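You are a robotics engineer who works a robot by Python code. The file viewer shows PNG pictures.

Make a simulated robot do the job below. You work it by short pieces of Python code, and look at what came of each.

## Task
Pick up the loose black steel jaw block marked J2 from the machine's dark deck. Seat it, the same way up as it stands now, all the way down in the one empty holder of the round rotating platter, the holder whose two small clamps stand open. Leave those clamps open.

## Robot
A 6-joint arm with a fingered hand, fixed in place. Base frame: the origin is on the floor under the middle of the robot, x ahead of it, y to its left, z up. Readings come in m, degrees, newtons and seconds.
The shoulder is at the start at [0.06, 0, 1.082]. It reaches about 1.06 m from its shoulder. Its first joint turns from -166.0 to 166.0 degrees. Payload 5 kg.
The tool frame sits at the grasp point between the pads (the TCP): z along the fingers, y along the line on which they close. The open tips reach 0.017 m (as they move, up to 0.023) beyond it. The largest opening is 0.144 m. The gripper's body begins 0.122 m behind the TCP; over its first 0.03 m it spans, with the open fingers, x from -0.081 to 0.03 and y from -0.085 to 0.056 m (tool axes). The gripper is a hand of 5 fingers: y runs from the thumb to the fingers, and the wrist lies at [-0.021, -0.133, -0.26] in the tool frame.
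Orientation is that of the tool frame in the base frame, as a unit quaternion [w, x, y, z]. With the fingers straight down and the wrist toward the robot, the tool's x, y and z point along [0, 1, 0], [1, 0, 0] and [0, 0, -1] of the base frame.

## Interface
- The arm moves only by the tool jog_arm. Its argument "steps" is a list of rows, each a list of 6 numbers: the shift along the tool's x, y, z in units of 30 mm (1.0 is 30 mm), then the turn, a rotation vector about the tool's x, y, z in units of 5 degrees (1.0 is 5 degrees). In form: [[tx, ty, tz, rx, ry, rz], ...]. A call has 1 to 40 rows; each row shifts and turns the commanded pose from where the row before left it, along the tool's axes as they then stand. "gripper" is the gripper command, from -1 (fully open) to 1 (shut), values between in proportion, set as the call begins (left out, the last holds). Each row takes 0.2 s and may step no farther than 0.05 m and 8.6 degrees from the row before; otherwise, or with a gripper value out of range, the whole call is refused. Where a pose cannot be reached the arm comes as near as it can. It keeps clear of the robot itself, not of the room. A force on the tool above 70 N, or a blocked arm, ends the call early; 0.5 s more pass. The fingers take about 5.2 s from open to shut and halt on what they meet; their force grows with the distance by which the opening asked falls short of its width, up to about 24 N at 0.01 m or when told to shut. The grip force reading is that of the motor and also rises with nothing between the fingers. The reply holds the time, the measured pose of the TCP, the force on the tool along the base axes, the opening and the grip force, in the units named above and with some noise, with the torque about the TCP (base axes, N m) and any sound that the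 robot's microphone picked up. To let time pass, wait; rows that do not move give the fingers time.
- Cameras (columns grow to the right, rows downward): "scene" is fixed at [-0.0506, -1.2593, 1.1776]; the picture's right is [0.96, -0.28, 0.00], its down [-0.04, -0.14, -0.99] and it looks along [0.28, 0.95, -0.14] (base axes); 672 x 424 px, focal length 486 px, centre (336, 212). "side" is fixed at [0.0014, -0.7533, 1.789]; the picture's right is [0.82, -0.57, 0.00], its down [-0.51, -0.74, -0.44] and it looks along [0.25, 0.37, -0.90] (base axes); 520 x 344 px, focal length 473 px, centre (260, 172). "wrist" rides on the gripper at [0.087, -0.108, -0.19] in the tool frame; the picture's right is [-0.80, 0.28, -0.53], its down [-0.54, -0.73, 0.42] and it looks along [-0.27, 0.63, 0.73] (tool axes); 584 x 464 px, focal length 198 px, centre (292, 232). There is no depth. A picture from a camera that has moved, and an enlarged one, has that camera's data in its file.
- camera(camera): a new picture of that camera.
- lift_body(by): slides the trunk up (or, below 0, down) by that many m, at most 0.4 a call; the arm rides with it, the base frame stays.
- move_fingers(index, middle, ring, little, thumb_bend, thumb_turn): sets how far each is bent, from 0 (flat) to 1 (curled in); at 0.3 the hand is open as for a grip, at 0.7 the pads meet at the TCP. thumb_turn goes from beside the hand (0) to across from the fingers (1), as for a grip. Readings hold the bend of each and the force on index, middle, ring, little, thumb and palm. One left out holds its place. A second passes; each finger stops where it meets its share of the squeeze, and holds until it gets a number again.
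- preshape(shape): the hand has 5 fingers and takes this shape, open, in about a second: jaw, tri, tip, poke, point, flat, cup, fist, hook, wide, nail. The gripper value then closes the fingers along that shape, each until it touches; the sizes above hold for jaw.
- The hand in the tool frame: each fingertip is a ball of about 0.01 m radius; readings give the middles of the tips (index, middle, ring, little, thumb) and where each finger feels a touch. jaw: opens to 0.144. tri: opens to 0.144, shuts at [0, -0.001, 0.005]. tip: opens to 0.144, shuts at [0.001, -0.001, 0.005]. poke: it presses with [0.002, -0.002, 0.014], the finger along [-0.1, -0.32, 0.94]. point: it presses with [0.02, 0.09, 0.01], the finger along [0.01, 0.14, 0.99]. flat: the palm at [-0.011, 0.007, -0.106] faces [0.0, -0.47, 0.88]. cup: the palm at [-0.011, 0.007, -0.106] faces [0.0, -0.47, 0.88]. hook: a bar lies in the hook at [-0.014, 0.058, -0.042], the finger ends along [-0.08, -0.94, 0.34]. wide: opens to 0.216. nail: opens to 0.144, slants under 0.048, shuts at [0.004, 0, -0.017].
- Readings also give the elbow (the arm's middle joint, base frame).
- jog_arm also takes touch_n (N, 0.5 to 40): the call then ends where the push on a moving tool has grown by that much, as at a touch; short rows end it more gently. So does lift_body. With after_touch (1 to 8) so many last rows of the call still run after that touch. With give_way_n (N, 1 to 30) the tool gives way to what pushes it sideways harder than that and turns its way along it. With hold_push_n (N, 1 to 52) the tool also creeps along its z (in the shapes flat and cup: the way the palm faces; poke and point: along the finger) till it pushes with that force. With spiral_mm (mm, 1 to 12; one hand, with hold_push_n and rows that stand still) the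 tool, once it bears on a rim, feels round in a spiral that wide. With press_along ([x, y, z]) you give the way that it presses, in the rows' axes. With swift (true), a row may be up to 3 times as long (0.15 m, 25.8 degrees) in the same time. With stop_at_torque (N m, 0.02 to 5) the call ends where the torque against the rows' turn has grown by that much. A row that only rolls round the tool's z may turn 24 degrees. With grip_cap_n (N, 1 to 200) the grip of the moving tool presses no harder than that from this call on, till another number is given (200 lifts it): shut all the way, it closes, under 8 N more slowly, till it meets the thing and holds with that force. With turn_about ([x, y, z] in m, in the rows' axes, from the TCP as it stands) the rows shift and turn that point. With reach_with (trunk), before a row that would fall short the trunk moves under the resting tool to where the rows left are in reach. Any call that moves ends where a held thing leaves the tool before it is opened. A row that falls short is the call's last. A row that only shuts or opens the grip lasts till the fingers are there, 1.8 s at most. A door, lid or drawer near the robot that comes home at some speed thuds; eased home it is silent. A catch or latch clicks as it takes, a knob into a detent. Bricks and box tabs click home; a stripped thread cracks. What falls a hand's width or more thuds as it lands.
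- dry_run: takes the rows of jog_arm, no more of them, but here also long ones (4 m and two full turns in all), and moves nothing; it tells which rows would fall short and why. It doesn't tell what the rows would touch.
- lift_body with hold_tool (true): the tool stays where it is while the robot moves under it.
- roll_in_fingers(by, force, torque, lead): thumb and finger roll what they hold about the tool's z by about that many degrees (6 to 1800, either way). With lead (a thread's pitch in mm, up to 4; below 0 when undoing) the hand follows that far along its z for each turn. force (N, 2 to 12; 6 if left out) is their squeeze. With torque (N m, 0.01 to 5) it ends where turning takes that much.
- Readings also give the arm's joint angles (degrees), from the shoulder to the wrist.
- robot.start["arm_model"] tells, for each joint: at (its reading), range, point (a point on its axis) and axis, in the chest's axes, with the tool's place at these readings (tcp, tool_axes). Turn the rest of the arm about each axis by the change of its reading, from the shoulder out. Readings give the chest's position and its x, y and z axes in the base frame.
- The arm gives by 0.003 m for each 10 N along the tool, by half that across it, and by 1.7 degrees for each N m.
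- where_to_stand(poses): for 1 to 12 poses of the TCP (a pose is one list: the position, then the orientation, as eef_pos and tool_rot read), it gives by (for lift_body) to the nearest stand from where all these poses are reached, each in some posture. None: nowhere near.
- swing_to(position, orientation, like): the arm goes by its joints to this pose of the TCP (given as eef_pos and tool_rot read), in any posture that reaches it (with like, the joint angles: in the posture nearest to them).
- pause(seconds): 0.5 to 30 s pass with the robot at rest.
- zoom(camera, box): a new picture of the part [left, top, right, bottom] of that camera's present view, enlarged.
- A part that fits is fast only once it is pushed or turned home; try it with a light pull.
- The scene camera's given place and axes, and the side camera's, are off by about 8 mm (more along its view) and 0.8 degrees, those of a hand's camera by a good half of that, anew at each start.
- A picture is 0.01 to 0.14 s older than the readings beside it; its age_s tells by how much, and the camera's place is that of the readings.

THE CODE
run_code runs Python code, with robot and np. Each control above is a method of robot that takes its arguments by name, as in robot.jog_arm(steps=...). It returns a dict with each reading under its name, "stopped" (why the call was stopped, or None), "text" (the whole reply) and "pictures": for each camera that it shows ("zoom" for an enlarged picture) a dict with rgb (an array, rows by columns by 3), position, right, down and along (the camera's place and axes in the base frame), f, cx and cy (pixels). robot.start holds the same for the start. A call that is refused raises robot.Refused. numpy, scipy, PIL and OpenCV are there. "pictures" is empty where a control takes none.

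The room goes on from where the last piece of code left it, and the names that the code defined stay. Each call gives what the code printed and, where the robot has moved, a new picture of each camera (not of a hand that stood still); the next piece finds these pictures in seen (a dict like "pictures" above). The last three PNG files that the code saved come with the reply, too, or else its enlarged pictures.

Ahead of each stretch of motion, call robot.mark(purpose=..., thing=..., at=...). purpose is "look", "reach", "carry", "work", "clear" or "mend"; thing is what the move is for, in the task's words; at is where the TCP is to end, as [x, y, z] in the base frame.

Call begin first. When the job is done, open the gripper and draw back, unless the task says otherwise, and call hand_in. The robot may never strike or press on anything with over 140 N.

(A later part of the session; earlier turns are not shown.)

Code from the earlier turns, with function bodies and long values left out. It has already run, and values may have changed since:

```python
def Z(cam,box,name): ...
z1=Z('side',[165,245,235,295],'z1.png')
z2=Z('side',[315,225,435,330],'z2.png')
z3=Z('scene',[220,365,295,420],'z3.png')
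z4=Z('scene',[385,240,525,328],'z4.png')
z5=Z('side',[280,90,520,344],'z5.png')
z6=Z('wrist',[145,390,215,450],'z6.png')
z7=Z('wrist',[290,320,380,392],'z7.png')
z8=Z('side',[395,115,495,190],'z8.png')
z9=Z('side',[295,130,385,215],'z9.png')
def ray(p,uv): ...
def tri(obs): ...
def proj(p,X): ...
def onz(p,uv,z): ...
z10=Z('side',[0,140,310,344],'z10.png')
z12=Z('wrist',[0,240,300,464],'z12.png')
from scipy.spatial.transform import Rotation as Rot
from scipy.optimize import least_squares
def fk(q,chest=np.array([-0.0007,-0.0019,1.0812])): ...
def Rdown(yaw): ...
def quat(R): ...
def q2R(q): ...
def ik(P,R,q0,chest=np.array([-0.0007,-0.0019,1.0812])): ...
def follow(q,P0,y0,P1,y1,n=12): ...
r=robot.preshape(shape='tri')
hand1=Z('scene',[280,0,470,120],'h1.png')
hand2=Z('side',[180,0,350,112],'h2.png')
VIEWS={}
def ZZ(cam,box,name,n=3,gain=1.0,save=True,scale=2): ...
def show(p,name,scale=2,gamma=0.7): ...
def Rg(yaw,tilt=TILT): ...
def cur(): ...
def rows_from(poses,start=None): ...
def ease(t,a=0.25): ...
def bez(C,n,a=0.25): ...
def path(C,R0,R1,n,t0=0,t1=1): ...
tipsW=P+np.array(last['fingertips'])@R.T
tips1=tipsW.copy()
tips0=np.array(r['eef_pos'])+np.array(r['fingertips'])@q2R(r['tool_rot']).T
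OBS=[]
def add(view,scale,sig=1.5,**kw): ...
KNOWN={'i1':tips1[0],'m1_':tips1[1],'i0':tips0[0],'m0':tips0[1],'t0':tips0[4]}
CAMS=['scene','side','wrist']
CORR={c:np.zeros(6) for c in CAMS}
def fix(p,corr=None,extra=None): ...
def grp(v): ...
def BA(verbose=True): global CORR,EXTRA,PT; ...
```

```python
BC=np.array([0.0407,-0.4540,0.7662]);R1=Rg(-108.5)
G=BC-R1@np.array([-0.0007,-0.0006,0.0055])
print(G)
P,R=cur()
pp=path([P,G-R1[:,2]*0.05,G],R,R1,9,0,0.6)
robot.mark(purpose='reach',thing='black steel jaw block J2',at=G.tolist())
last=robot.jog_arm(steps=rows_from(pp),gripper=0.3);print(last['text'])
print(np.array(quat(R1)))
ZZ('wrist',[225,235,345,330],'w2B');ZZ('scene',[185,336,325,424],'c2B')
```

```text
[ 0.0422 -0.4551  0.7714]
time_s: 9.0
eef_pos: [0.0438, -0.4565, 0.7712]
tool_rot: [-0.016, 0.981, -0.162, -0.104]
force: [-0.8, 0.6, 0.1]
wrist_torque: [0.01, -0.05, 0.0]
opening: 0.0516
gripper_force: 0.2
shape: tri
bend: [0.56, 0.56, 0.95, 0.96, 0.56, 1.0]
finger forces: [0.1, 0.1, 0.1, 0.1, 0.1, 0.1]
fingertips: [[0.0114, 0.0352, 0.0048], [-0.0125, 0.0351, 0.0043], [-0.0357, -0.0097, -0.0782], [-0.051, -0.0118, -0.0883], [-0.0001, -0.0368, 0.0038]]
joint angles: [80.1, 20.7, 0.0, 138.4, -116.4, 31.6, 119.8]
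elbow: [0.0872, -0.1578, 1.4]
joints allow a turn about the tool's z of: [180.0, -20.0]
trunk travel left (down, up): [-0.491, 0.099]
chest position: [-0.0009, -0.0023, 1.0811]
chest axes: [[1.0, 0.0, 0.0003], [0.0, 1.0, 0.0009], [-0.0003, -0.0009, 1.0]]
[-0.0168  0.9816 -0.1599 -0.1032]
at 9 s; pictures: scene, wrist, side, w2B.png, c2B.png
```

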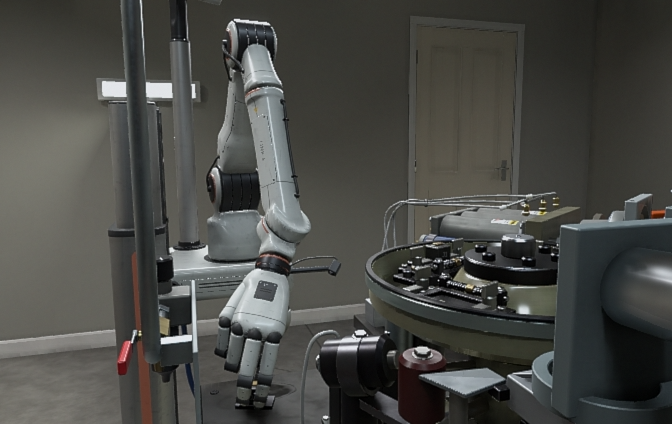

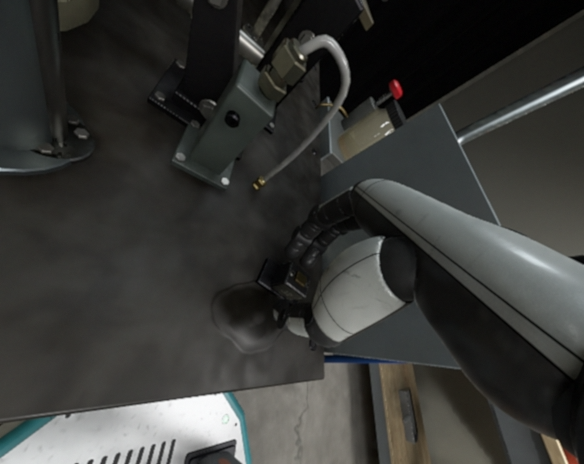

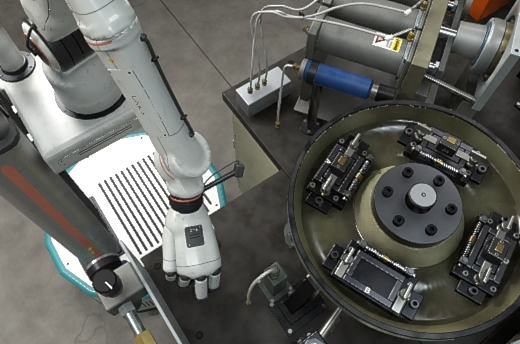

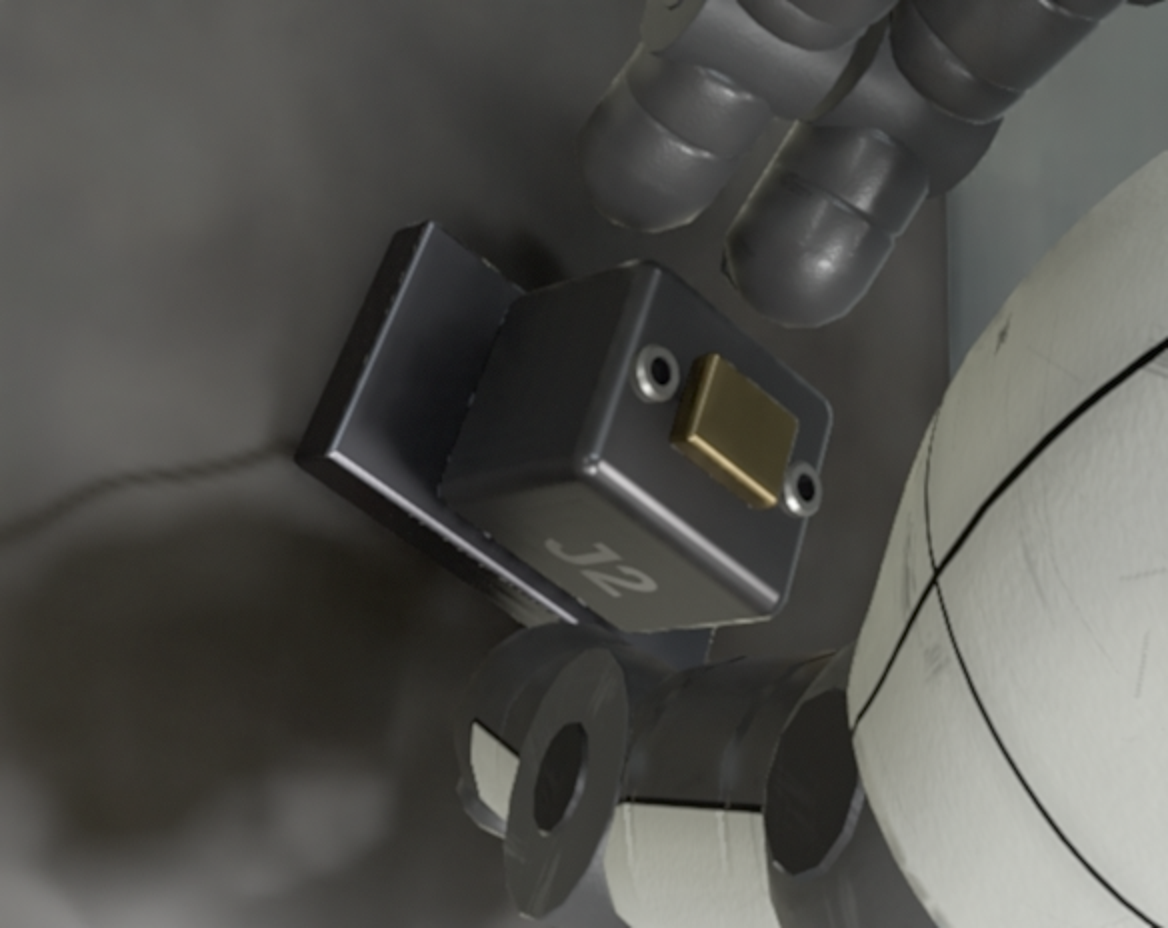

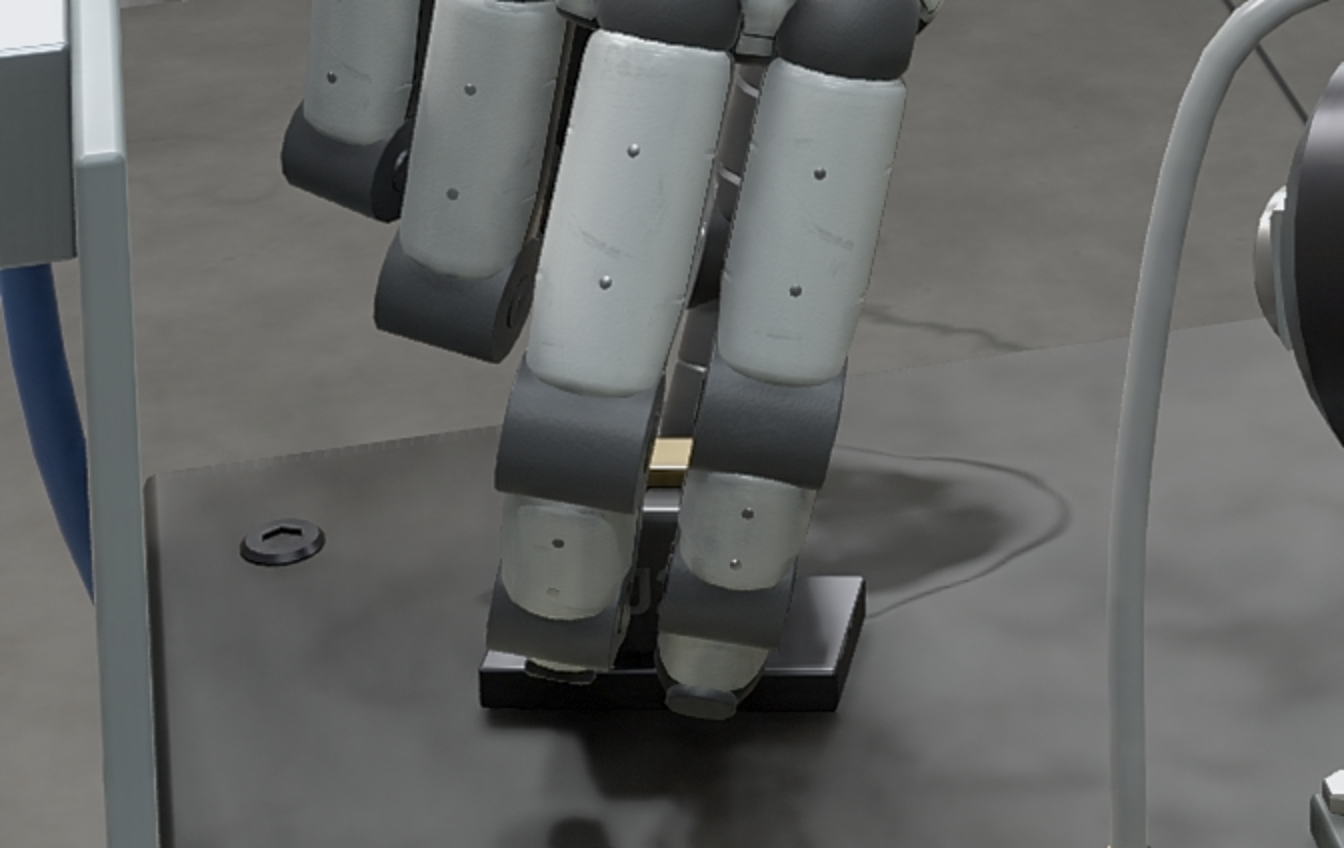

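```python
P,R=cur();tips2=P+np.array(last['fingertips'])@R.T
KNOWN.update(i2=tips2[0],m2_=tips2[1])
add('w2B',2,sR=(659,372),sL=(805,488),fFR=(432,221),fBR=(328,456))
add('w2B',2,4,i2=(657,155),m2_=(802,249));add('c2B',2,2.5,i2=(712,654))
BA(False)
for k in ['sL','sR','fBL','fBR','fFL','fFR']: print(k,PT[k],R.T@(PT[k]-P))
bc=np.mean([PT[k] for k in ['fBL','fBR','fFL','fFR']],0);print(bc)
Rb=Rdown(-108.5);print((tips2[[0,1,4]]-bc)@Rb)
print(VIEWS['w2B']['position'],P+R@[0.087,-0.108,-0.19])
```

```text
rms 0.387553854990116
scene [-2.4167 -3.1453  8.2521] [0.5786 0.4721 0.5304]
side [-0.4908  0.9773  4.1258] [0.0791 0.112  0.1775]
wrist [-2.8093 -3.1816  1.8708] [0.1097 0.0057 0.0813]
w0 [-0.0076 -0.1429  0.1251] [ 0.0809  0.0145 -0.0024]
w1 [0.0713 0.2103 0.0747] [-0.0275  0.0167 -0.0023]
w2 [ 0.0063 -0.1525 -0.0501] [ 0.013  -0.0009 -0.0004]
ws [-0.0992  0.0622 -0.1436] [-0.0396 -0.0338  0.0066]
sL [ 0.0285 -0.4501  0.7792] [-0.0179 -0.0011 -0.0044]
sR [ 0.0531 -0.4583  0.7791] [ 0.0075 -0.0012 -0.0097]
fBL [ 0.0163 -0.4287  0.749 ] [-0.0296 -0.0176  0.029 ]
fBR [ 0.0759 -0.4484  0.7491] [ 0.0318 -0.018   0.0158]
fFL [ 0.0057 -0.4596  0.749 ] [-0.0297  0.0151  0.029 ]
fFR [ 0.0654 -0.4798  0.7491] [0.032  0.0151 0.0158]
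[ 0.0408 -0.4541  0.7491]
[[ 0.0136  0.0366 -0.0151]
 [-0.0097  0.0364 -0.0206]
 [ 0.0028 -0.0355 -0.0184]]
[ 0.1965 -0.3935  0.9374] [ 0.1968 -0.394   0.9385]
at 9 s; pictures: none, as the robot has not moved
```

```python
P,R=cur()
d=Rb@np.array([-0.002,-0.0004,0.0003])
rows=rows_from([(P+d,R)])+[[0.]*6]*8
last=robot.jog_arm(steps=rows,gripper=1.0,grip_cap_n=20);print(last['text'])
ZZ('wrist',[237,240,334,317],'w3B');ZZ('scene',[200,353,312,424],'c3B')
```

```text
time_s: 11.3
eef_pos: [0.0414, -0.4561, 0.7706]
tool_rot: [-0.015, 0.981, -0.162, -0.105]
force: [-0.7, 0.0, -1.4]
mean force: [-0.28, -0.33, 0.04]
wrist_torque: [-0.04, 0.03, -0.06]
opening: 0.0268
gripper_force: 19.5
shape: tri
bend: [0.64, 0.64, 1.0, 1.0, 0.62, 1.0]
finger forces: [9.4, 8.5, 0.1, 0.1, 17.3, 0.1]
fingertips: [[0.0129, 0.0205, 0.0052], [-0.0122, 0.0231, 0.0048], [-0.0351, -0.0085, -0.0884], [-0.052, -0.0088, -0.0974], [0.0001, -0.0239, 0.0037]]
touch: [[0.014, 0.0144, 0.0055], [-0.012, 0.0143, 0.0054], -, -, [0.0001, -0.0162, 0.0043]]
joint angles: [80.4, 20.5, 0.0, 138.7, -116.8, 31.7, 120.1]
elbow: [0.0874, -0.1602, 1.4008]
joints allow a turn about the tool's z of: [180.0, -20.0]
trunk travel left (down, up): [-0.491, 0.099]
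chest position: [-0.001, -0.0023, 1.0811]
chest axes: [[1.0, 0.0, 0.0003], [0.0, 1.0, 0.0009], [-0.0003, -0.0009, 1.0]]
at 11 s; pictures: scene, wrist, side, w3B.png, c3B.png
```

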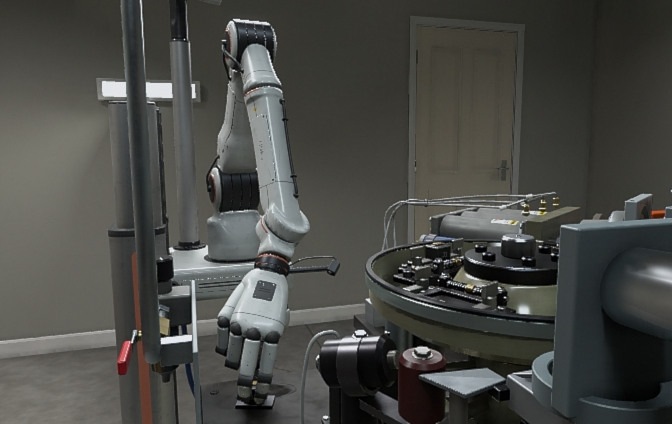

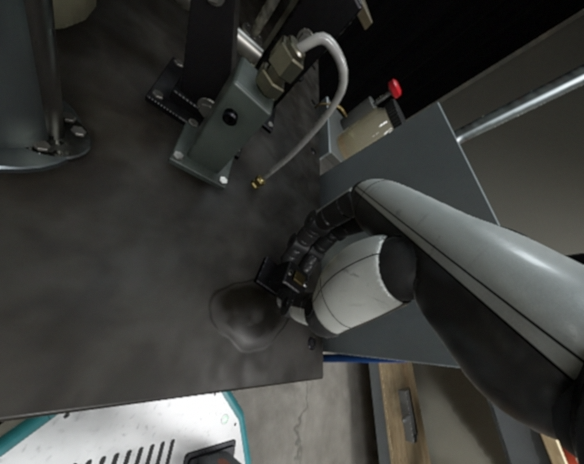

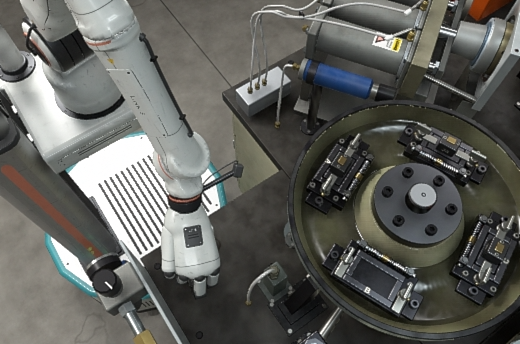

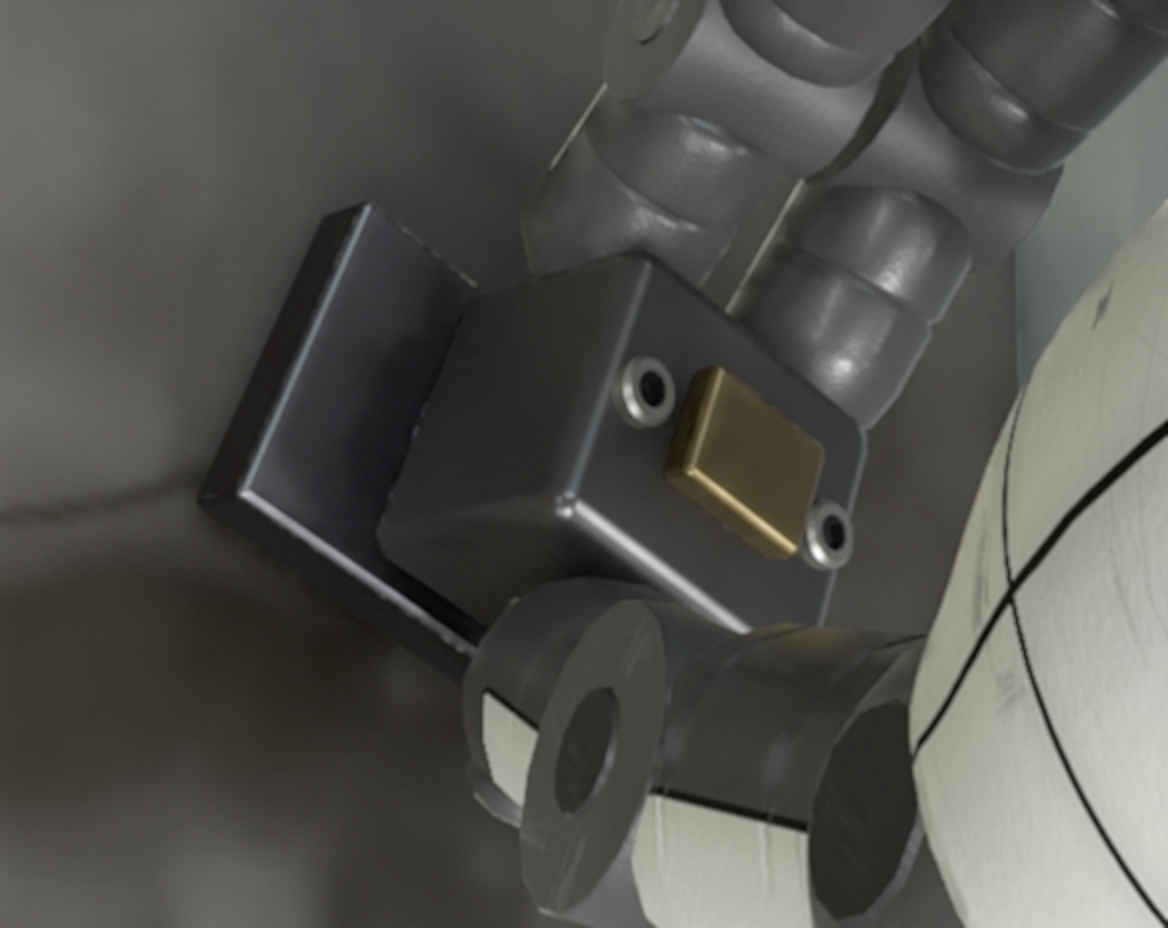

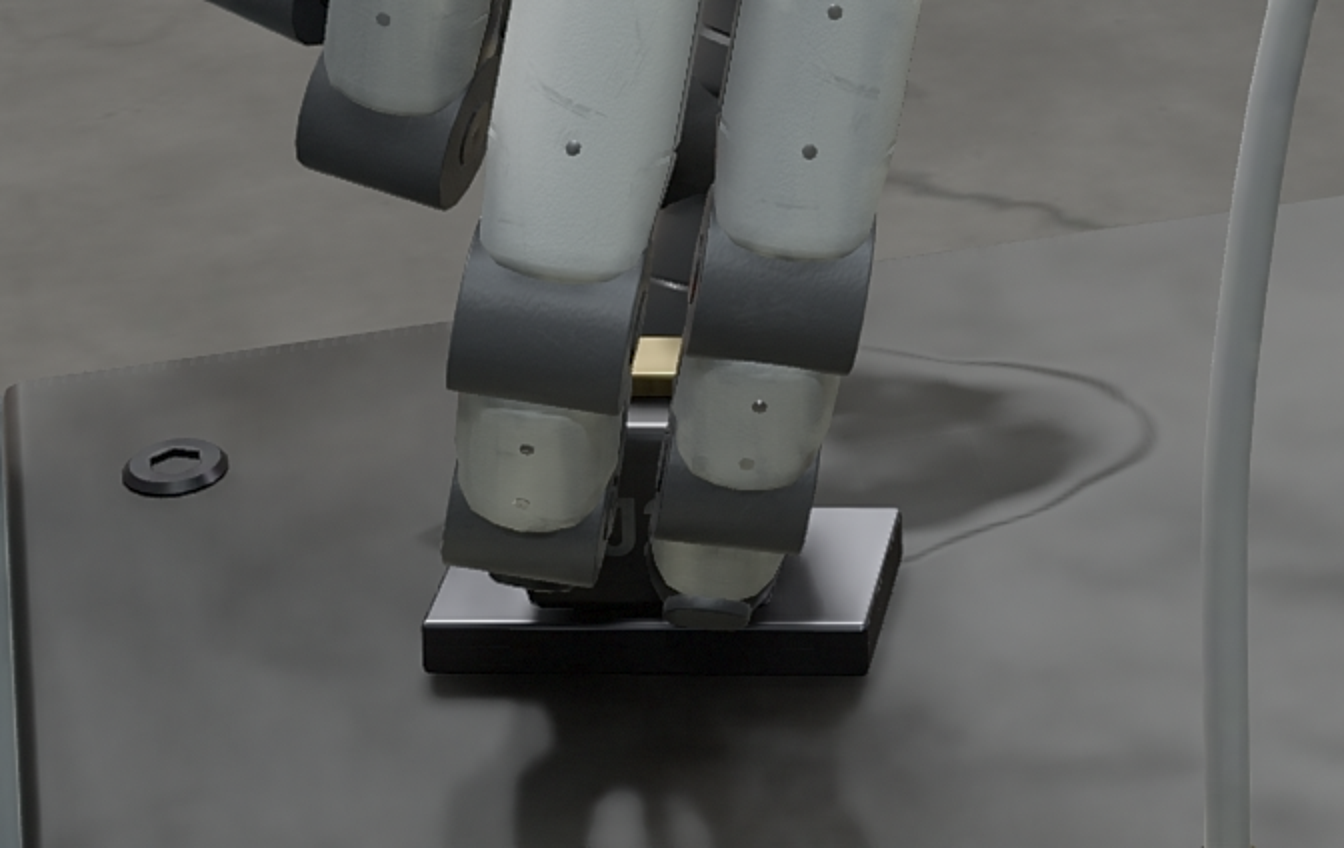

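```python
P,R=cur()
Rb=Rdown(-108.5)
MODEL={k:Rb.T@(PT[k]-bc) for k in ['sL','sR','fBL','fBR','fFL','fFR']}
print(MODEL)
T_R=R.T@Rb;T_p=R.T@(bc-P)
print('pred w3B',{k:(proj(fix(VIEWS['w3B']),PT[k])*2).round() for k in MODEL})
for dz in [0.006,0.007,0.008]: print(dz,proj(fix(VIEWS['c3B']),PT['fFL']-[0,0,dz])*2,proj(fix(VIEWS['w3B']),PT['fBR']-[0,0,dz])*2,proj(fix(VIEWS['cH']),PT['pLi']-[0,0,dz])*2)
pc=np.mean([PT[k] for k in ['pLi','pLo','pRi','pRo']],0);dd=PT['pRi']+PT['pRo']-PT['pLi']-PT['pLo'];pyaw=np.degrees(np.arctan2(dd[1],dd[0]))-90
print(pc,pyaw)
Rp=Rdown(pyaw)
v5=dict(z5);v5['cam']='side'
for uv in [(323,150),(335,188),(383,153)]: print('hub',Rp.T@(onz(fix(v5),uv,1.03)-pc))
print('hub screw',Rp.T@(tri([(fix(v5),(358,180)),(fix(VIEWS['z4']),(498,62))])[0]-pc),'wing',Rp.T@(tri([(fix(VIEWS['z2']),(177,97)),(fix(VIEWS['z4']),(186,131))])[0]-pc))
R2=Rp@T_R.T;P2=pc-R2@T_p
print(P2)
E=P2+[0,0,0.052]
pp=path([P,P+[0.005,-0.002,0.25],[0.06,-0.48,1.17],E+[-0.03,0.03,0.08],E],R,R2,26,0.25,0.92)
rows=rows_from(pp);q=np.array(last['joint angles'])
for (p,r_),row in zip(pp+[(P2,R2)],rows+[[0]*6]):
    q,e=ik(p,r_,q);print(p,q.round(0),round(e,2),'cam',p+r_@[0.087,-0.108,-0.19],round(np.linalg.norm(row[:3])*30),round(np.linalg.norm(row[3:])*5,1))
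print(robot.dry_run(steps=rows_from(pp+[(P2,R2)]))['text'])
```

```text
{'sL': array([-0.013 ,  0.0001, -0.0301]), 'sR': array([ 0.0129,  0.0001, -0.0301]), 'fBL': array([-0.0313, -0.0164,  0.    ]), 'fBR': array([ 0.0315, -0.0165, -0.    ]), 'fFL': array([-0.0316,  0.0163,  0.    ]), 'fFR': array([ 0.0314,  0.0166, -0.    ])}
pred w3B {'sL': array([835., 524.]), 'sR': array([652., 380.]), 'fBL': array([695., 798.]), 'fBR': array([239., 484.]), 'fFL': array([775., 516.]), 'fFR': array([368., 194.])}
0.006 [422.4873 664.8389] [202.4641 493.7622] [440.4837 468.4878]
0.007 [422.7351 671.4557] [196.4336 495.2878] [440.3099 476.7834]
0.008 [422.9828 678.0704] [190.4386 496.8045] [440.1361 485.0758]
[ 0.2746 -0.7023  0.9818] -158.31997996426298
hub [-0.0652 -0.1042 -0.0482]
hub [-0.0291 -0.0666 -0.0482]
hub [ 0.0006 -0.1427 -0.0482]
hub screw [-0.0104 -0.0919 -0.0472] wing [-0.0547 -0.0021 -0.0318]
[ 0.2735 -0.704   1.0033]
[ 0.0414 -0.4561  0.773 ] [  80.   20.    0.  139. -116.   32.  119.] 0.0 cam [ 0.1949 -0.3933  0.9399] 2 0.0
[ 0.0416 -0.4562  0.7802] [  80.   19.    0.  139. -114.   31.  117.] 0.0 cam [ 0.195  -0.3933  0.9471] 7 0.0
[ 0.0419 -0.4563  0.7922] [  80.   17.    0.  139. -110.   31.  113.] 0.0 cam [ 0.1953 -0.3935  0.9591] 12 0.0
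[ 0.0423 -0.4566  0.809 ] [  80.   14.    0.  139. -104.   30.  107.] 0.0 cam [ 0.1957 -0.3938  0.9758] 17 0.0
[ 0.043  -0.4572  0.8305] [ 80.  10.   0. 139. -97.  30.  99.] 0.0 cam [ 0.1964 -0.3944  0.9974] 22 0.0
[ 0.0441 -0.4583  0.8568] [ 80.   6.   0. 139. -88.  31.  89.] 0.0 cam [ 0.1975 -0.3954  1.0237] 26 0.0
[ 0.046  -0.4602  0.8873] [ 80.   2.   0. 137. -78.  33.  77.] 0.0 cam [ 0.1995 -0.3976  1.0542] 31 0.1
[ 0.0487 -0.4631  0.9182] [ 79.  -1.   0. 136. -70.  36.  67.] 0.0 cam [ 0.2032 -0.4029  1.0851] 31 0.9
[ 0.0525 -0.4673  0.9489] [ 78.  -3.   0. 133. -65.  41.  60.] 0.0 cam [ 0.2088 -0.4119  1.1157] 31 1.8
[ 0.0579 -0.4733  0.979 ] [ 77.  -4.   0. 129. -62.  48.  55.] 0.0 cam [ 0.2165 -0.425   1.1459] 31 2.6
[ 0.0653 -0.4814  1.0081] [ 75.  -4.   0. 124. -61.  55.  52.] 0.0 cam [ 0.2265 -0.4429  1.175 ] 31 3.5
[ 0.0751 -0.4923  1.0356] [ 74.  -3.   0. 118. -61.  63.  50.] 0.0 cam [ 0.2385 -0.4646  1.2025] 31 3.8
[ 0.0878 -0.5062  1.0604] [ 72.   0.   0. 112. -62.  70.  49.] 0.0 cam [ 0.2527 -0.4895  1.2273] 31 3.8
[ 0.1034 -0.5233  1.0812] [ 71.   4.   0. 104. -63.  78.  48.] 0.0 cam [ 0.2691 -0.5176  1.2481] 31 3.8
[ 0.1216 -0.543   1.097 ] [ 69.   9.   0.  96. -65.  85.  47.] 0.0 cam [ 0.2872 -0.5483  1.2639] 31 3.8
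[ 0.1415 -0.5645  1.1076] [ 68.  14.   0.  88. -67.  92.  46.] 0.0 cam [ 0.3064 -0.5808  1.2744] 31 3.8
[ 0.1624 -0.587   1.113 ] [ 67.  21.   0.  78. -70.  99.  45.] 0.0 cam [ 0.3259 -0.6142  1.2799] 31 3.8
[ 0.1836 -0.6097  1.1138] [ 66.  28.   0.  68. -73. 107.  44.] 0.0 cam [ 0.345  -0.6478  1.2807] 31 3.8
[ 0.2048 -0.6322  1.1104] [ 65.  36.   0.  56. -77. 115.  40.] 0.0 cam [ 0.3633 -0.6809  1.2772] 31 3.8
[ 0.2252 -0.6538  1.103 ] [ 64.  46.   0.  41. -83. 125.  35.] 0.0 cam [ 0.3802 -0.7127  1.2699] 31 3.7
[ 0.2421 -0.6715  1.0933] [ 64.  61.   0.  16. -97. 143.  18.] 0.0 cam [ 0.3938 -0.7385  1.2602] 26 3.0
[ 0.2551 -0.6851  1.0826] [ 63.  64.   0.  12. -98. 145.  19.] 1.29 cam [ 0.4041 -0.7576  1.2495] 22 2.1
[ 0.2642 -0.6945  1.0722] [ 63.  65.   0.  12. -96. 143.  22.] 2.12 cam [ 0.4117 -0.7702  1.2391] 17 1.2
[ 0.2698 -0.7003  1.0633] [ 63.  66.   0.  12. -95. 142.  25.] 2.52 cam [ 0.4168 -0.777   1.2302] 12 0.4
[ 0.2727 -0.7032  1.0574] [ 63.  66.   0.  12. -94. 141.  26.] 2.66 cam [ 0.4197 -0.7798  1.2243] 7 0.0
[ 0.2735 -0.704   1.0553] [ 63.  66.   0.  12. -94. 141.  26.] 2.69 cam [ 0.4205 -0.7807  1.2222] 2 0.0
[ 0.2735 -0.704   1.0033] [ 63.  70.   0.  12. -90. 137.  31.] 1.68 cam [ 0.4205 -0.7807  1.1702] 0 0.0
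would fall short: row 22, 23, 24, 25, 26, 27 (row 22: the arm is stretched; short by 0.019 m and 2.0 degrees; no clear posture reaches the last pose from here; it does with the tool turned by [-12.0, -27.0, -4.0] degrees about the base axes; with reach_with the robot looks for a place from which the rows are in reach)
fingertips at the last pose, as now bent (base frame): [[0.256, -0.722, 0.997], [0.247, -0.7, 1.003], [0.275, -0.686, 1.099], [0.269, -0.672, 1.111], [0.294, -0.694, 1.001]]
at 11 s; pictures: scene, wrist, side
```

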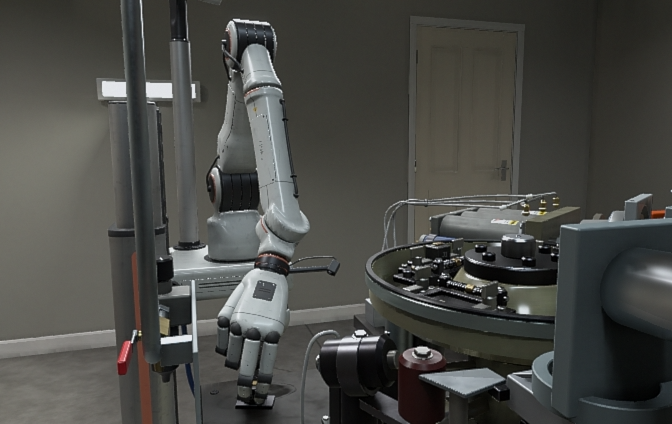

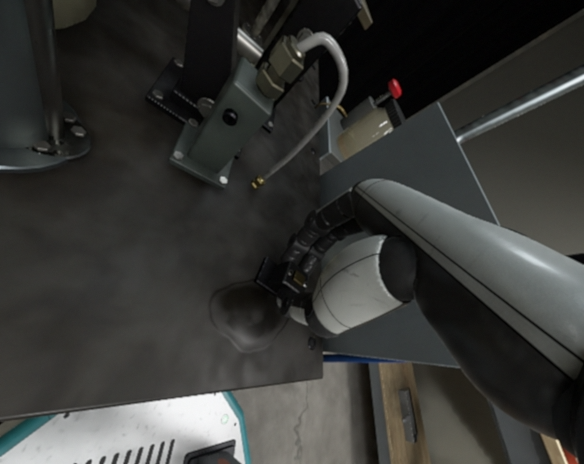

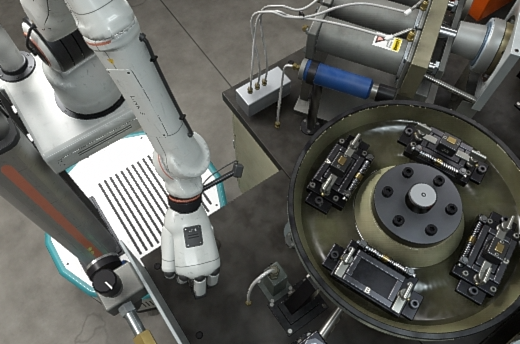

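```python
ZZ('wrist',[265,170,395,273],'w3F');ZZ('side',[350,160,490,253],'s3H')
Rp=Rdown(pyaw+180);R2=Rp@T_R.T;P2=pc-R2@T_p;print(P2)
E=P2+[0,0,0.052];PL=P+[0,0,0.09];ch=np.array([-0.001,-0.002,1.171])
pp=path([PL,PL+[0.005,-0.002,0.17],[0.08,-0.49,1.15],E+[-0.04,0.02,0.06],E],R,R2,32,0.15,0.94)
rows=rows_from(pp,(PL,R));q=np.array(last['joint angles'])
for (p,r_),row in zip(pp+[(P2,R2)],rows+[[0]*6]):
    q,e=ik(p,r_,q,ch);print(p,q.round(0),round(e,2),'cam',(p+r_@[0.087,-0.108,-0.19]).round(2),'wr',(p+r_@[-0.021,-0.133,-0.26]).round(2),round(np.linalg.norm(row[:3])*30),round(np.linalg.norm(row[3:])*5,1))
print(robot.where_to_stand(poses=[list(map(float,list(p)+quat(r_))) for p,r_ in [pp[-8],pp[-5],pp[-1],(P2,R2)]])['text'])
```

```text
[ 0.2758 -0.7006  1.0033]
[ 0.0414 -0.4561  0.8619] [  80.   20.    0.  139. -116.   32.  120.] 0.0 cam [ 0.19 -0.39  1.03] wr [ 0.12 -0.34  1.12] 1 0.0
[ 0.0416 -0.4562  0.8659] [  80.   20.    0.  139. -115.   31.  118.] 0.0 cam [ 0.19 -0.39  1.03] wr [ 0.12 -0.34  1.12] 4 0.0
[ 0.0418 -0.4563  0.8725] [  80.   18.    0.  139. -113.   31.  116.] 0.0 cam [ 0.2  -0.39  1.04] wr [ 0.12 -0.34  1.13] 7 0.0
[ 0.0422 -0.4565  0.8818] [  80.   17.    0.  139. -110.   31.  113.] 0.0 cam [ 0.2  -0.39  1.05] wr [ 0.12 -0.34  1.14] 9 0.0
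[ 0.0429 -0.457   0.8937] [  80.   15.    0.  139. -106.   30.  109.] 0.0 cam [ 0.2  -0.39  1.06] wr [ 0.12 -0.34  1.15] 12 0.0
[ 0.0439 -0.4578  0.9082] [  80.   12.    0.  139. -102.   30.  104.] 0.0 cam [ 0.2  -0.39  1.08] wr [ 0.12 -0.34  1.17] 15 0.8
[ 0.0455 -0.4592  0.9253] [ 81.   9.   0. 139. -97.  28.  98.] 0.0 cam [ 0.2  -0.39  1.09] wr [ 0.12 -0.34  1.18] 17 1.8
[ 0.0479 -0.4614  0.9449] [ 81.   6.   0. 139. -92.  26.  90.] 0.0 cam [ 0.19 -0.38  1.11] wr [ 0.11 -0.34  1.2 ] 20 2.9
[ 0.0513 -0.4648  0.9655] [ 82.   3.   0. 139. -85.  23.  80.] 0.0 cam [ 0.19 -0.38  1.13] wr [ 0.11 -0.34  1.22] 21 4.0
[ 0.0558 -0.4693  0.9857] [ 83.  -0.   0. 139. -76.  20.  67.] 0.0 cam [ 0.19 -0.37  1.15] wr [ 0.1  -0.34  1.24] 21 5.1
[ 0.0614 -0.4753  1.0053] [ 85.  -3.   0. 138. -62.  16.  48.] 0.0 cam [ 0.18 -0.36  1.17] wr [ 0.09 -0.34  1.26] 21 6.2
[ 0.0684 -0.4828  1.0238] [ 86.  -4.   0. 136. -37.  13.  18.] 0.0 cam [ 0.17 -0.36  1.19] wr [ 0.08 -0.34  1.28] 21 6.9
[ 0.0768 -0.492   1.0409] [ 88.  -5.   0. 134.  -9.  14. -16.] 0.0 cam [ 0.17 -0.35  1.21] wr [ 0.07 -0.35  1.3 ] 21 6.9
[ 0.0866 -0.5029  1.0562] [ 89.  -5.   0. 131.  10.  18. -43.] 0.0 cam [ 0.16 -0.35  1.22] wr [ 0.07 -0.37  1.31] 21 6.9
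[ 0.0977 -0.5152  1.0694] [ 90.  -3.   0. 128.  21.  23. -62.] 0.0 cam [ 0.15 -0.36  1.24] wr [ 0.06 -0.38  1.33] 21 6.9
[ 0.1098 -0.5288  1.0803] [ 90.  -1.   0. 124.  27.  28. -75.] 0.0 cam [ 0.15 -0.37  1.25] wr [ 0.06 -0.4   1.34] 21 6.9
[ 0.1227 -0.5433  1.0888] [ 91.   2.   0. 119.  29.  34. -85.] 0.0 cam [ 0.14 -0.38  1.26] wr [ 0.06 -0.42  1.35] 21 6.9
[ 0.1361 -0.5584  1.0951] [ 91.   5.   0. 115.  30.  39. -94.] 0.0 cam [ 0.13 -0.39  1.26] wr [ 0.05 -0.45  1.35] 21 6.9
[ 0.15   -0.5739  1.0993] [  90.    8.    0.  110.   30.   45. -101.] 0.0 cam [ 0.13 -0.41  1.27] wr [ 0.06 -0.47  1.36] 21 6.9
[ 0.164  -0.5896  1.1016] [  90.   12.    0.  104.   29.   51. -108.] 0.0 cam [ 0.12 -0.43  1.27] wr [ 0.06 -0.5   1.36] 21 6.9
[ 0.1782 -0.6053  1.1022] [  90.   17.    0.   98.   28.   57. -114.] 0.0 cam [ 0.12 -0.45  1.27] wr [ 0.06 -0.53  1.36] 21 6.9
[ 0.1925 -0.6209  1.1011] [  89.   21.    0.   92.   26.   63. -120.] 0.0 cam [ 0.11 -0.48  1.27] wr [ 0.07 -0.56  1.36] 21 6.9
[ 0.2068 -0.6363  1.0985] [  88.   26.    0.   85.   23.   70. -126.] 0.0 cam [ 0.11 -0.5   1.27] wr [ 0.08 -0.59  1.36] 21 6.9
[ 0.2211 -0.6514  1.0942] [  88.   32.    0.   78.   20.   76. -131.] 0.0 cam [ 0.11 -0.53  1.26] wr [ 0.09 -0.62  1.35] 21 6.8
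[ 0.2345 -0.665   1.0887] [  87.   37.    0.   70.   17.   83. -136.] 0.0 cam [ 0.11 -0.56  1.26] wr [ 0.1  -0.65  1.35] 20 6.1
[ 0.2459 -0.6763  1.0825] [  86.   42.    0.   63.   15.   88. -139.] 0.0 cam [ 0.11 -0.58  1.25] wr [ 0.11 -0.67  1.34] 17 5.0
[ 0.2555 -0.6852  1.076 ] [  85.   46.    0.   57.   12.   93. -142.] 0.0 cam [ 0.12 -0.6   1.24] wr [ 0.12 -0.69  1.33] 15 3.9
[ 0.2632 -0.6918  1.0697] [  85.   50.    0.   52.   11.   96. -144.] 0.0 cam [ 0.12 -0.61  1.24] wr [ 0.13 -0.7   1.33] 12 2.8
[ 0.2689 -0.6963  1.064 ] [  84.   52.    0.   48.    9.   98. -146.] 0.0 cam [ 0.12 -0.62  1.23] wr [ 0.13 -0.71  1.32] 9 1.7
[ 0.2728 -0.6989  1.0594] [  84.   54.    0.   46.    9.   99. -146.] 0.0 cam [ 0.13 -0.62  1.23] wr [ 0.14 -0.72  1.32] 7 0.6
[ 0.2751 -0.7002  1.0564] [  84.   54.    0.   46.    9.   99. -146.] 0.0 cam [ 0.13 -0.62  1.22] wr [ 0.14 -0.72  1.31] 4 0.0
[ 0.2758 -0.7006  1.0553] [  84.   54.    0.   46.    9.   99. -146.] 0.0 cam [ 0.13 -0.62  1.22] wr [ 0.14 -0.72  1.31] 1 0.0
[ 0.2758 -0.7006  1.0033] [  84.   56.    0.   50.   12.   93. -147.] 0.0 cam [ 0.13 -0.62  1.17] wr [ 0.14 -0.72  1.26] 0 0.0
by: None
at 11 s; pictures: scene, wrist, side, w3F.png, s3H.png
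```

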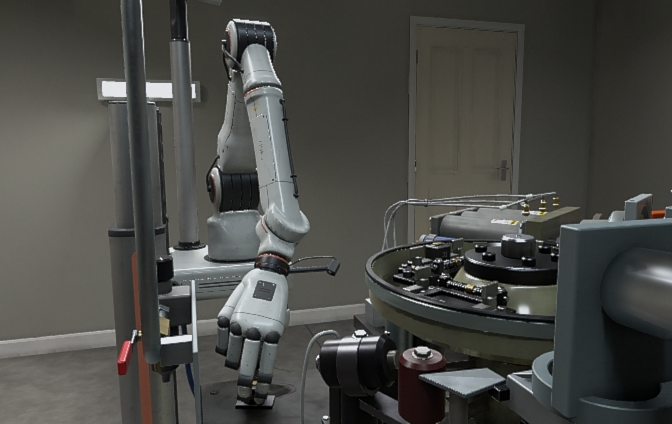

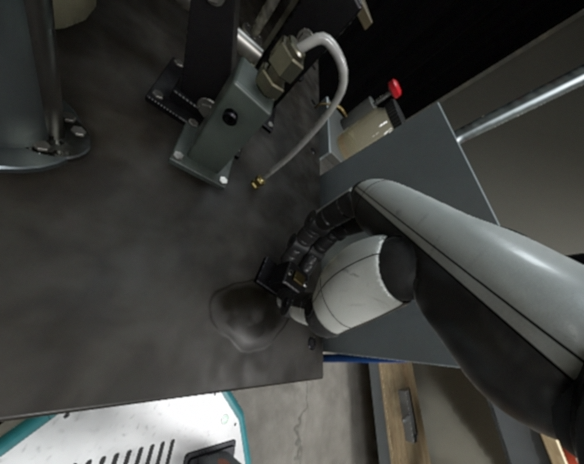

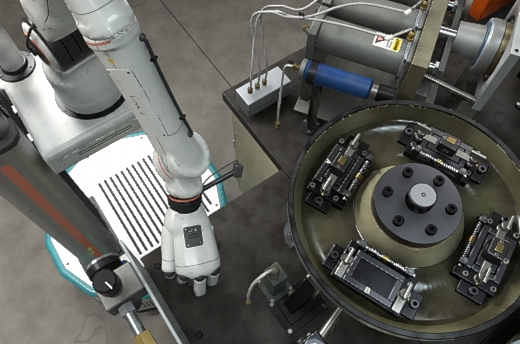

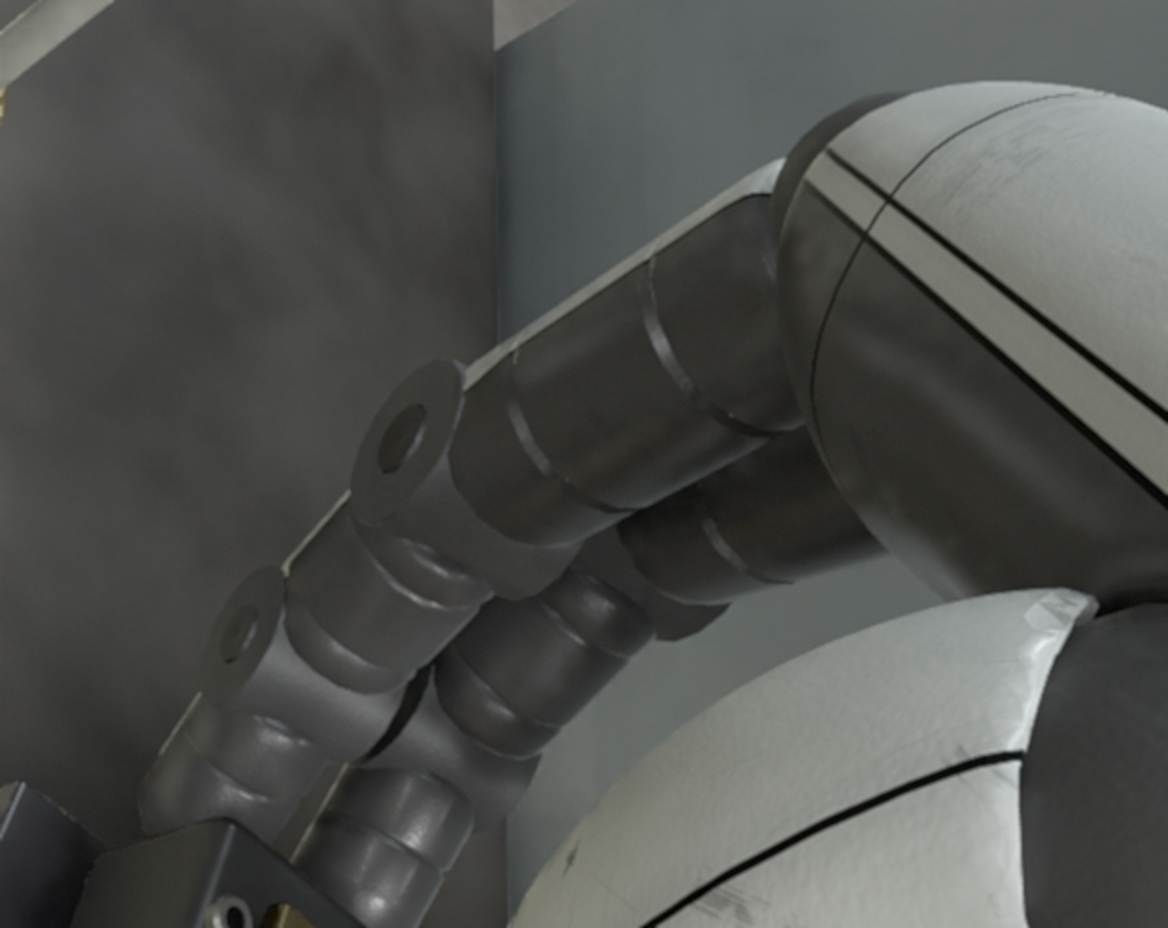

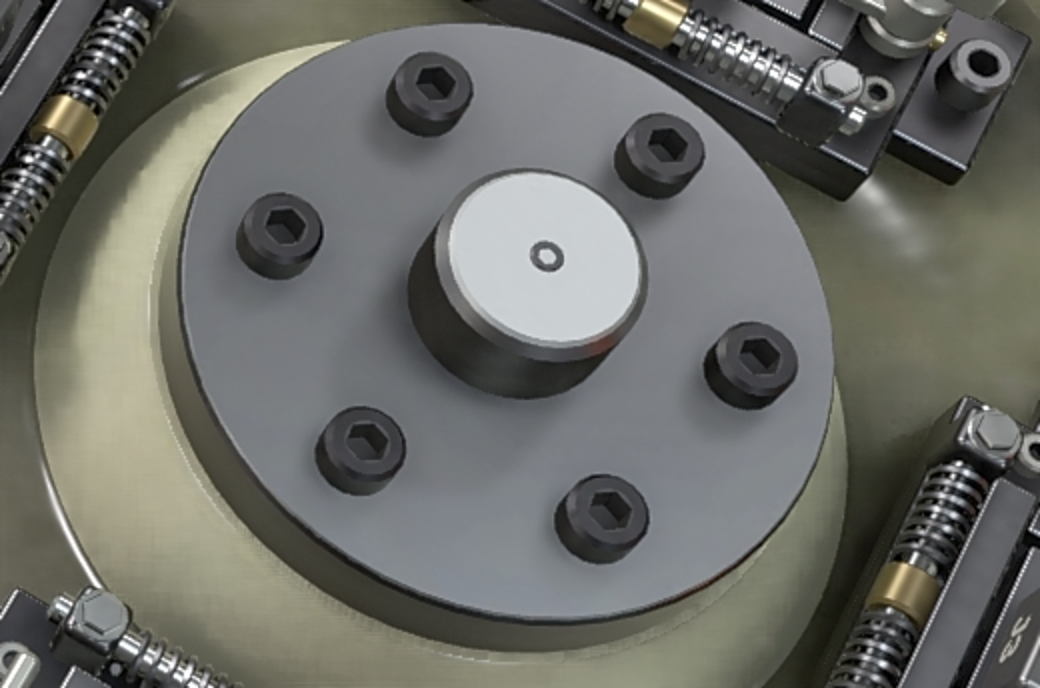

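```python
def pose(p,r_): return list(map(float,list(p)+quat(r_)))
for p,r_ in [pp[-12],pp[-8],pp[-5],pp[-1],(P2+[0,0,.03],R2),(P2,R2)]:
    print(p,robot.where_to_stand(poses=[pose(p,r_)])['text'])
print('same path, lowered by the trunk lift:')
print(robot.dry_run(steps=rows_from([(p-[0,0,0.09],r_) for p,r_ in pp+[(P2,R2)]]))['text'])
print('no lift:')
print(robot.dry_run(steps=rows_from(pp+[(P2,R2)]))['text'])
v=fix(VIEWS['w3F'])
for nm,uv in [('DIP',(240,632)),('PIP',(403,439)),('DIPout',(270,567)),('PIPout',(445,360))]:
    o,d=ray(v,uv);o=R.T@(o-P);d=R.T@d
    for x in [0.022,0.025]:
        X=o+d*(x-o[0])/d[0];print(nm,X,'block frame',T_R.T@(X-T_p))
for uv in [(180,280),(215,430),(270,510),(350,572),(500,617),(833,380),(480,23)]: print('disc',Rp.T@(onz(fix(VIEWS['s3H']),np.array(uv)/2,1.0195)-pc))
print(Rp.T@(tri([(fix(VIEWS['z2']),(294,108)),(fix(VIEWS['z4']),(412,236))])[0]-pc))
```

```text
[ 0.1782 -0.6053  1.1022] by: 0.0
[ 0.2345 -0.665   1.0887] by: 0.0
[ 0.2632 -0.6918  1.0697] by: None
[ 0.2758 -0.7006  1.0553] by: None
[ 0.2758 -0.7006  1.0333] by: None
[ 0.2758 -0.7006  1.0033] by: None
same path, lowered by the trunk lift:
every row is in reach
fingertips at the last pose, as now bent (base frame): [[0.29, -0.682, 0.907], [0.3, -0.704, 0.913], [0.271, -0.718, 1.009], [0.277, -0.732, 1.021], [0.253, -0.71, 0.911]]
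no lift:
every row is in reach
fingertips at the last pose, as now bent (base frame): [[0.29, -0.682, 0.997], [0.3, -0.704, 1.003], [0.271, -0.718, 1.099], [0.276, -0.732, 1.111], [0.252, -0.71, 1.001]]
DIP [ 0.022  -0.0622 -0.0923] block frame [ 0.0424 -0.0607 -0.1068]
DIP [ 0.025  -0.0641 -0.0965] block frame [ 0.0462 -0.0627 -0.1103]
PIP [ 0.022  -0.0412 -0.1177] block frame [ 0.0477 -0.0398 -0.1318]
PIP [ 0.025  -0.044  -0.1208] block frame [ 0.0513 -0.0426 -0.1342]
DIPout [ 0.022  -0.0538 -0.096 ] block frame [ 0.0431 -0.0524 -0.1105]
DIPout [ 0.025  -0.0561 -0.1   ] block frame [ 0.0469 -0.0547 -0.1138]
PIPout [ 0.022  -0.0313 -0.1236] block frame [ 0.0489 -0.0299 -0.1376]
PIPout [ 0.025  -0.0346 -0.1264] block frame [ 0.0524 -0.0332 -0.1397]
disc [ 0.0686  0.1138 -0.0377]
disc [ 0.0442  0.0844 -0.0377]
disc [ 0.0246  0.0737 -0.0377]
disc [ 0.0026  0.0704 -0.0377]
disc [-0.0306  0.0795 -0.0377]
disc [-0.0712  0.1756 -0.0377]
disc [ 0.0386  0.2163 -0.0377]
[ 0.0012  0.0393 -0.0057]
at 11 s; pictures: scene, wrist, side
```

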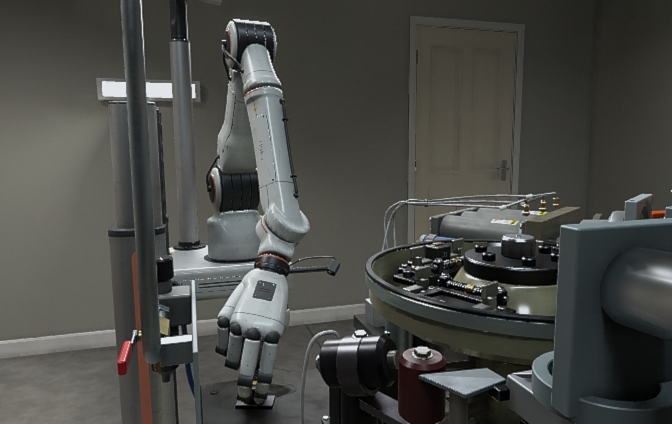

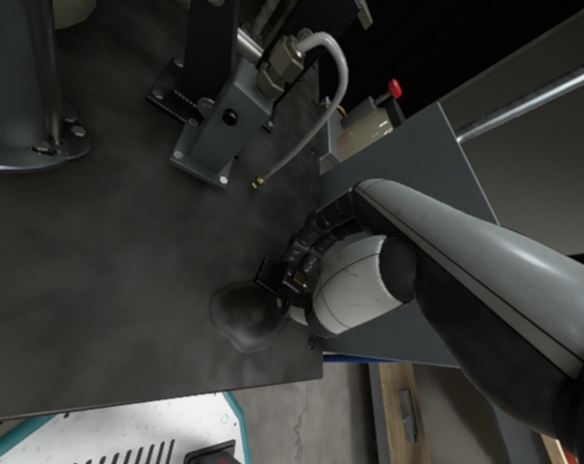

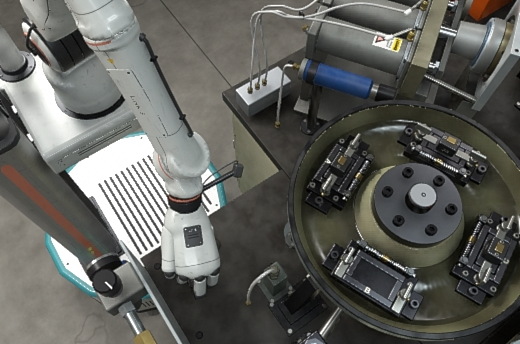

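```python
ymax=0
for nm,uv in [('DIP',(240,632)),('PIP',(403,439)),('DIPout',(270,567)),('PIPout',(445,360))]:
    o,d=ray(v,np.array(uv)/2);o=R.T@(o-P);d=R.T@d
    for x in [0.024,0.026]:
        X=o+d*(x-o[0])/d[0];print(nm,X,'block frame',T_R.T@(X-T_p));ymax=max(ymax,X[1])
assert ymax<0.066
Pg,Rgr=P.copy(),R.copy()
robot.mark(purpose='carry',thing='black steel jaw block J2',at=P2.tolist())
last=robot.lift_body(by=0.085);print(last['text'])
ZZ('wrist',[237,240,334,317],'w4B');ZZ('scene',[198,305,310,376],'c4B')
```

```text
DIP [ 0.024   0.0312 -0.0159] block frame [ 0.0279  0.033  -0.0322]
DIP [ 0.026   0.0271 -0.0212] block frame [ 0.0309  0.0288 -0.0369]
PIP [ 0.024   0.0476 -0.0449] block frame [ 0.0339  0.0492 -0.0606]
PIP [ 0.026   0.0429 -0.0493] block frame [ 0.0368  0.0446 -0.0644]
DIPout [ 0.024   0.0417 -0.0178] block frame [ 0.0282  0.0434 -0.0341]
DIPout [ 0.026   0.0372 -0.023 ] block frame [ 0.0313  0.039  -0.0387]
PIPout [ 0.024   0.0589 -0.0494] block frame [ 0.0348  0.0606 -0.0651]
PIPout [ 0.026   0.0539 -0.0536] block frame [ 0.0377  0.0556 -0.0687]
time_s: 12.9
eef_pos: [0.0411, -0.4546, 0.8547]
tool_rot: [-0.015, 0.981, -0.162, -0.105]
force: [0.6, 0.3, -3.4]
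wrist_torque: [-0.04, -0.03, -0.03]
opening: 0.026
gripper_force: 20.5
shape: tri
bend: [0.63, 0.63, 1.0, 1.0, 0.62, 1.0]
finger forces: [8.2, 8.1, 0.0, 0.0, 16.2, 0.0]
fingertips: [[0.0122, 0.022, 0.005], [-0.0122, 0.0231, 0.0048], [-0.0362, -0.0071, -0.0929], [-0.0528, -0.0092, -0.1003], [0.0001, -0.0239, 0.0037]]
touch: [[0.0126, 0.0144, 0.0042], [-0.0113, 0.0148, 0.0054], -, -, [-0.0003, -0.0155, 0.0041]]
joint angles: [80.5, 20.7, 0.0, 138.7, -117.3, 31.6, 120.4]
elbow: [0.0844, -0.1585, 1.4854]
trunk travel left (down, up): [-0.576, 0.014]
chest position: [-0.0016, -0.0019, 1.1673]
chest axes: [[1.0, 0.0, 0.0003], [0.0, 1.0, 0.001], [-0.0003, -0.001, 1.0]]
at 13 s; pictures: scene, wrist, side, w4B.png, c4B.png
```

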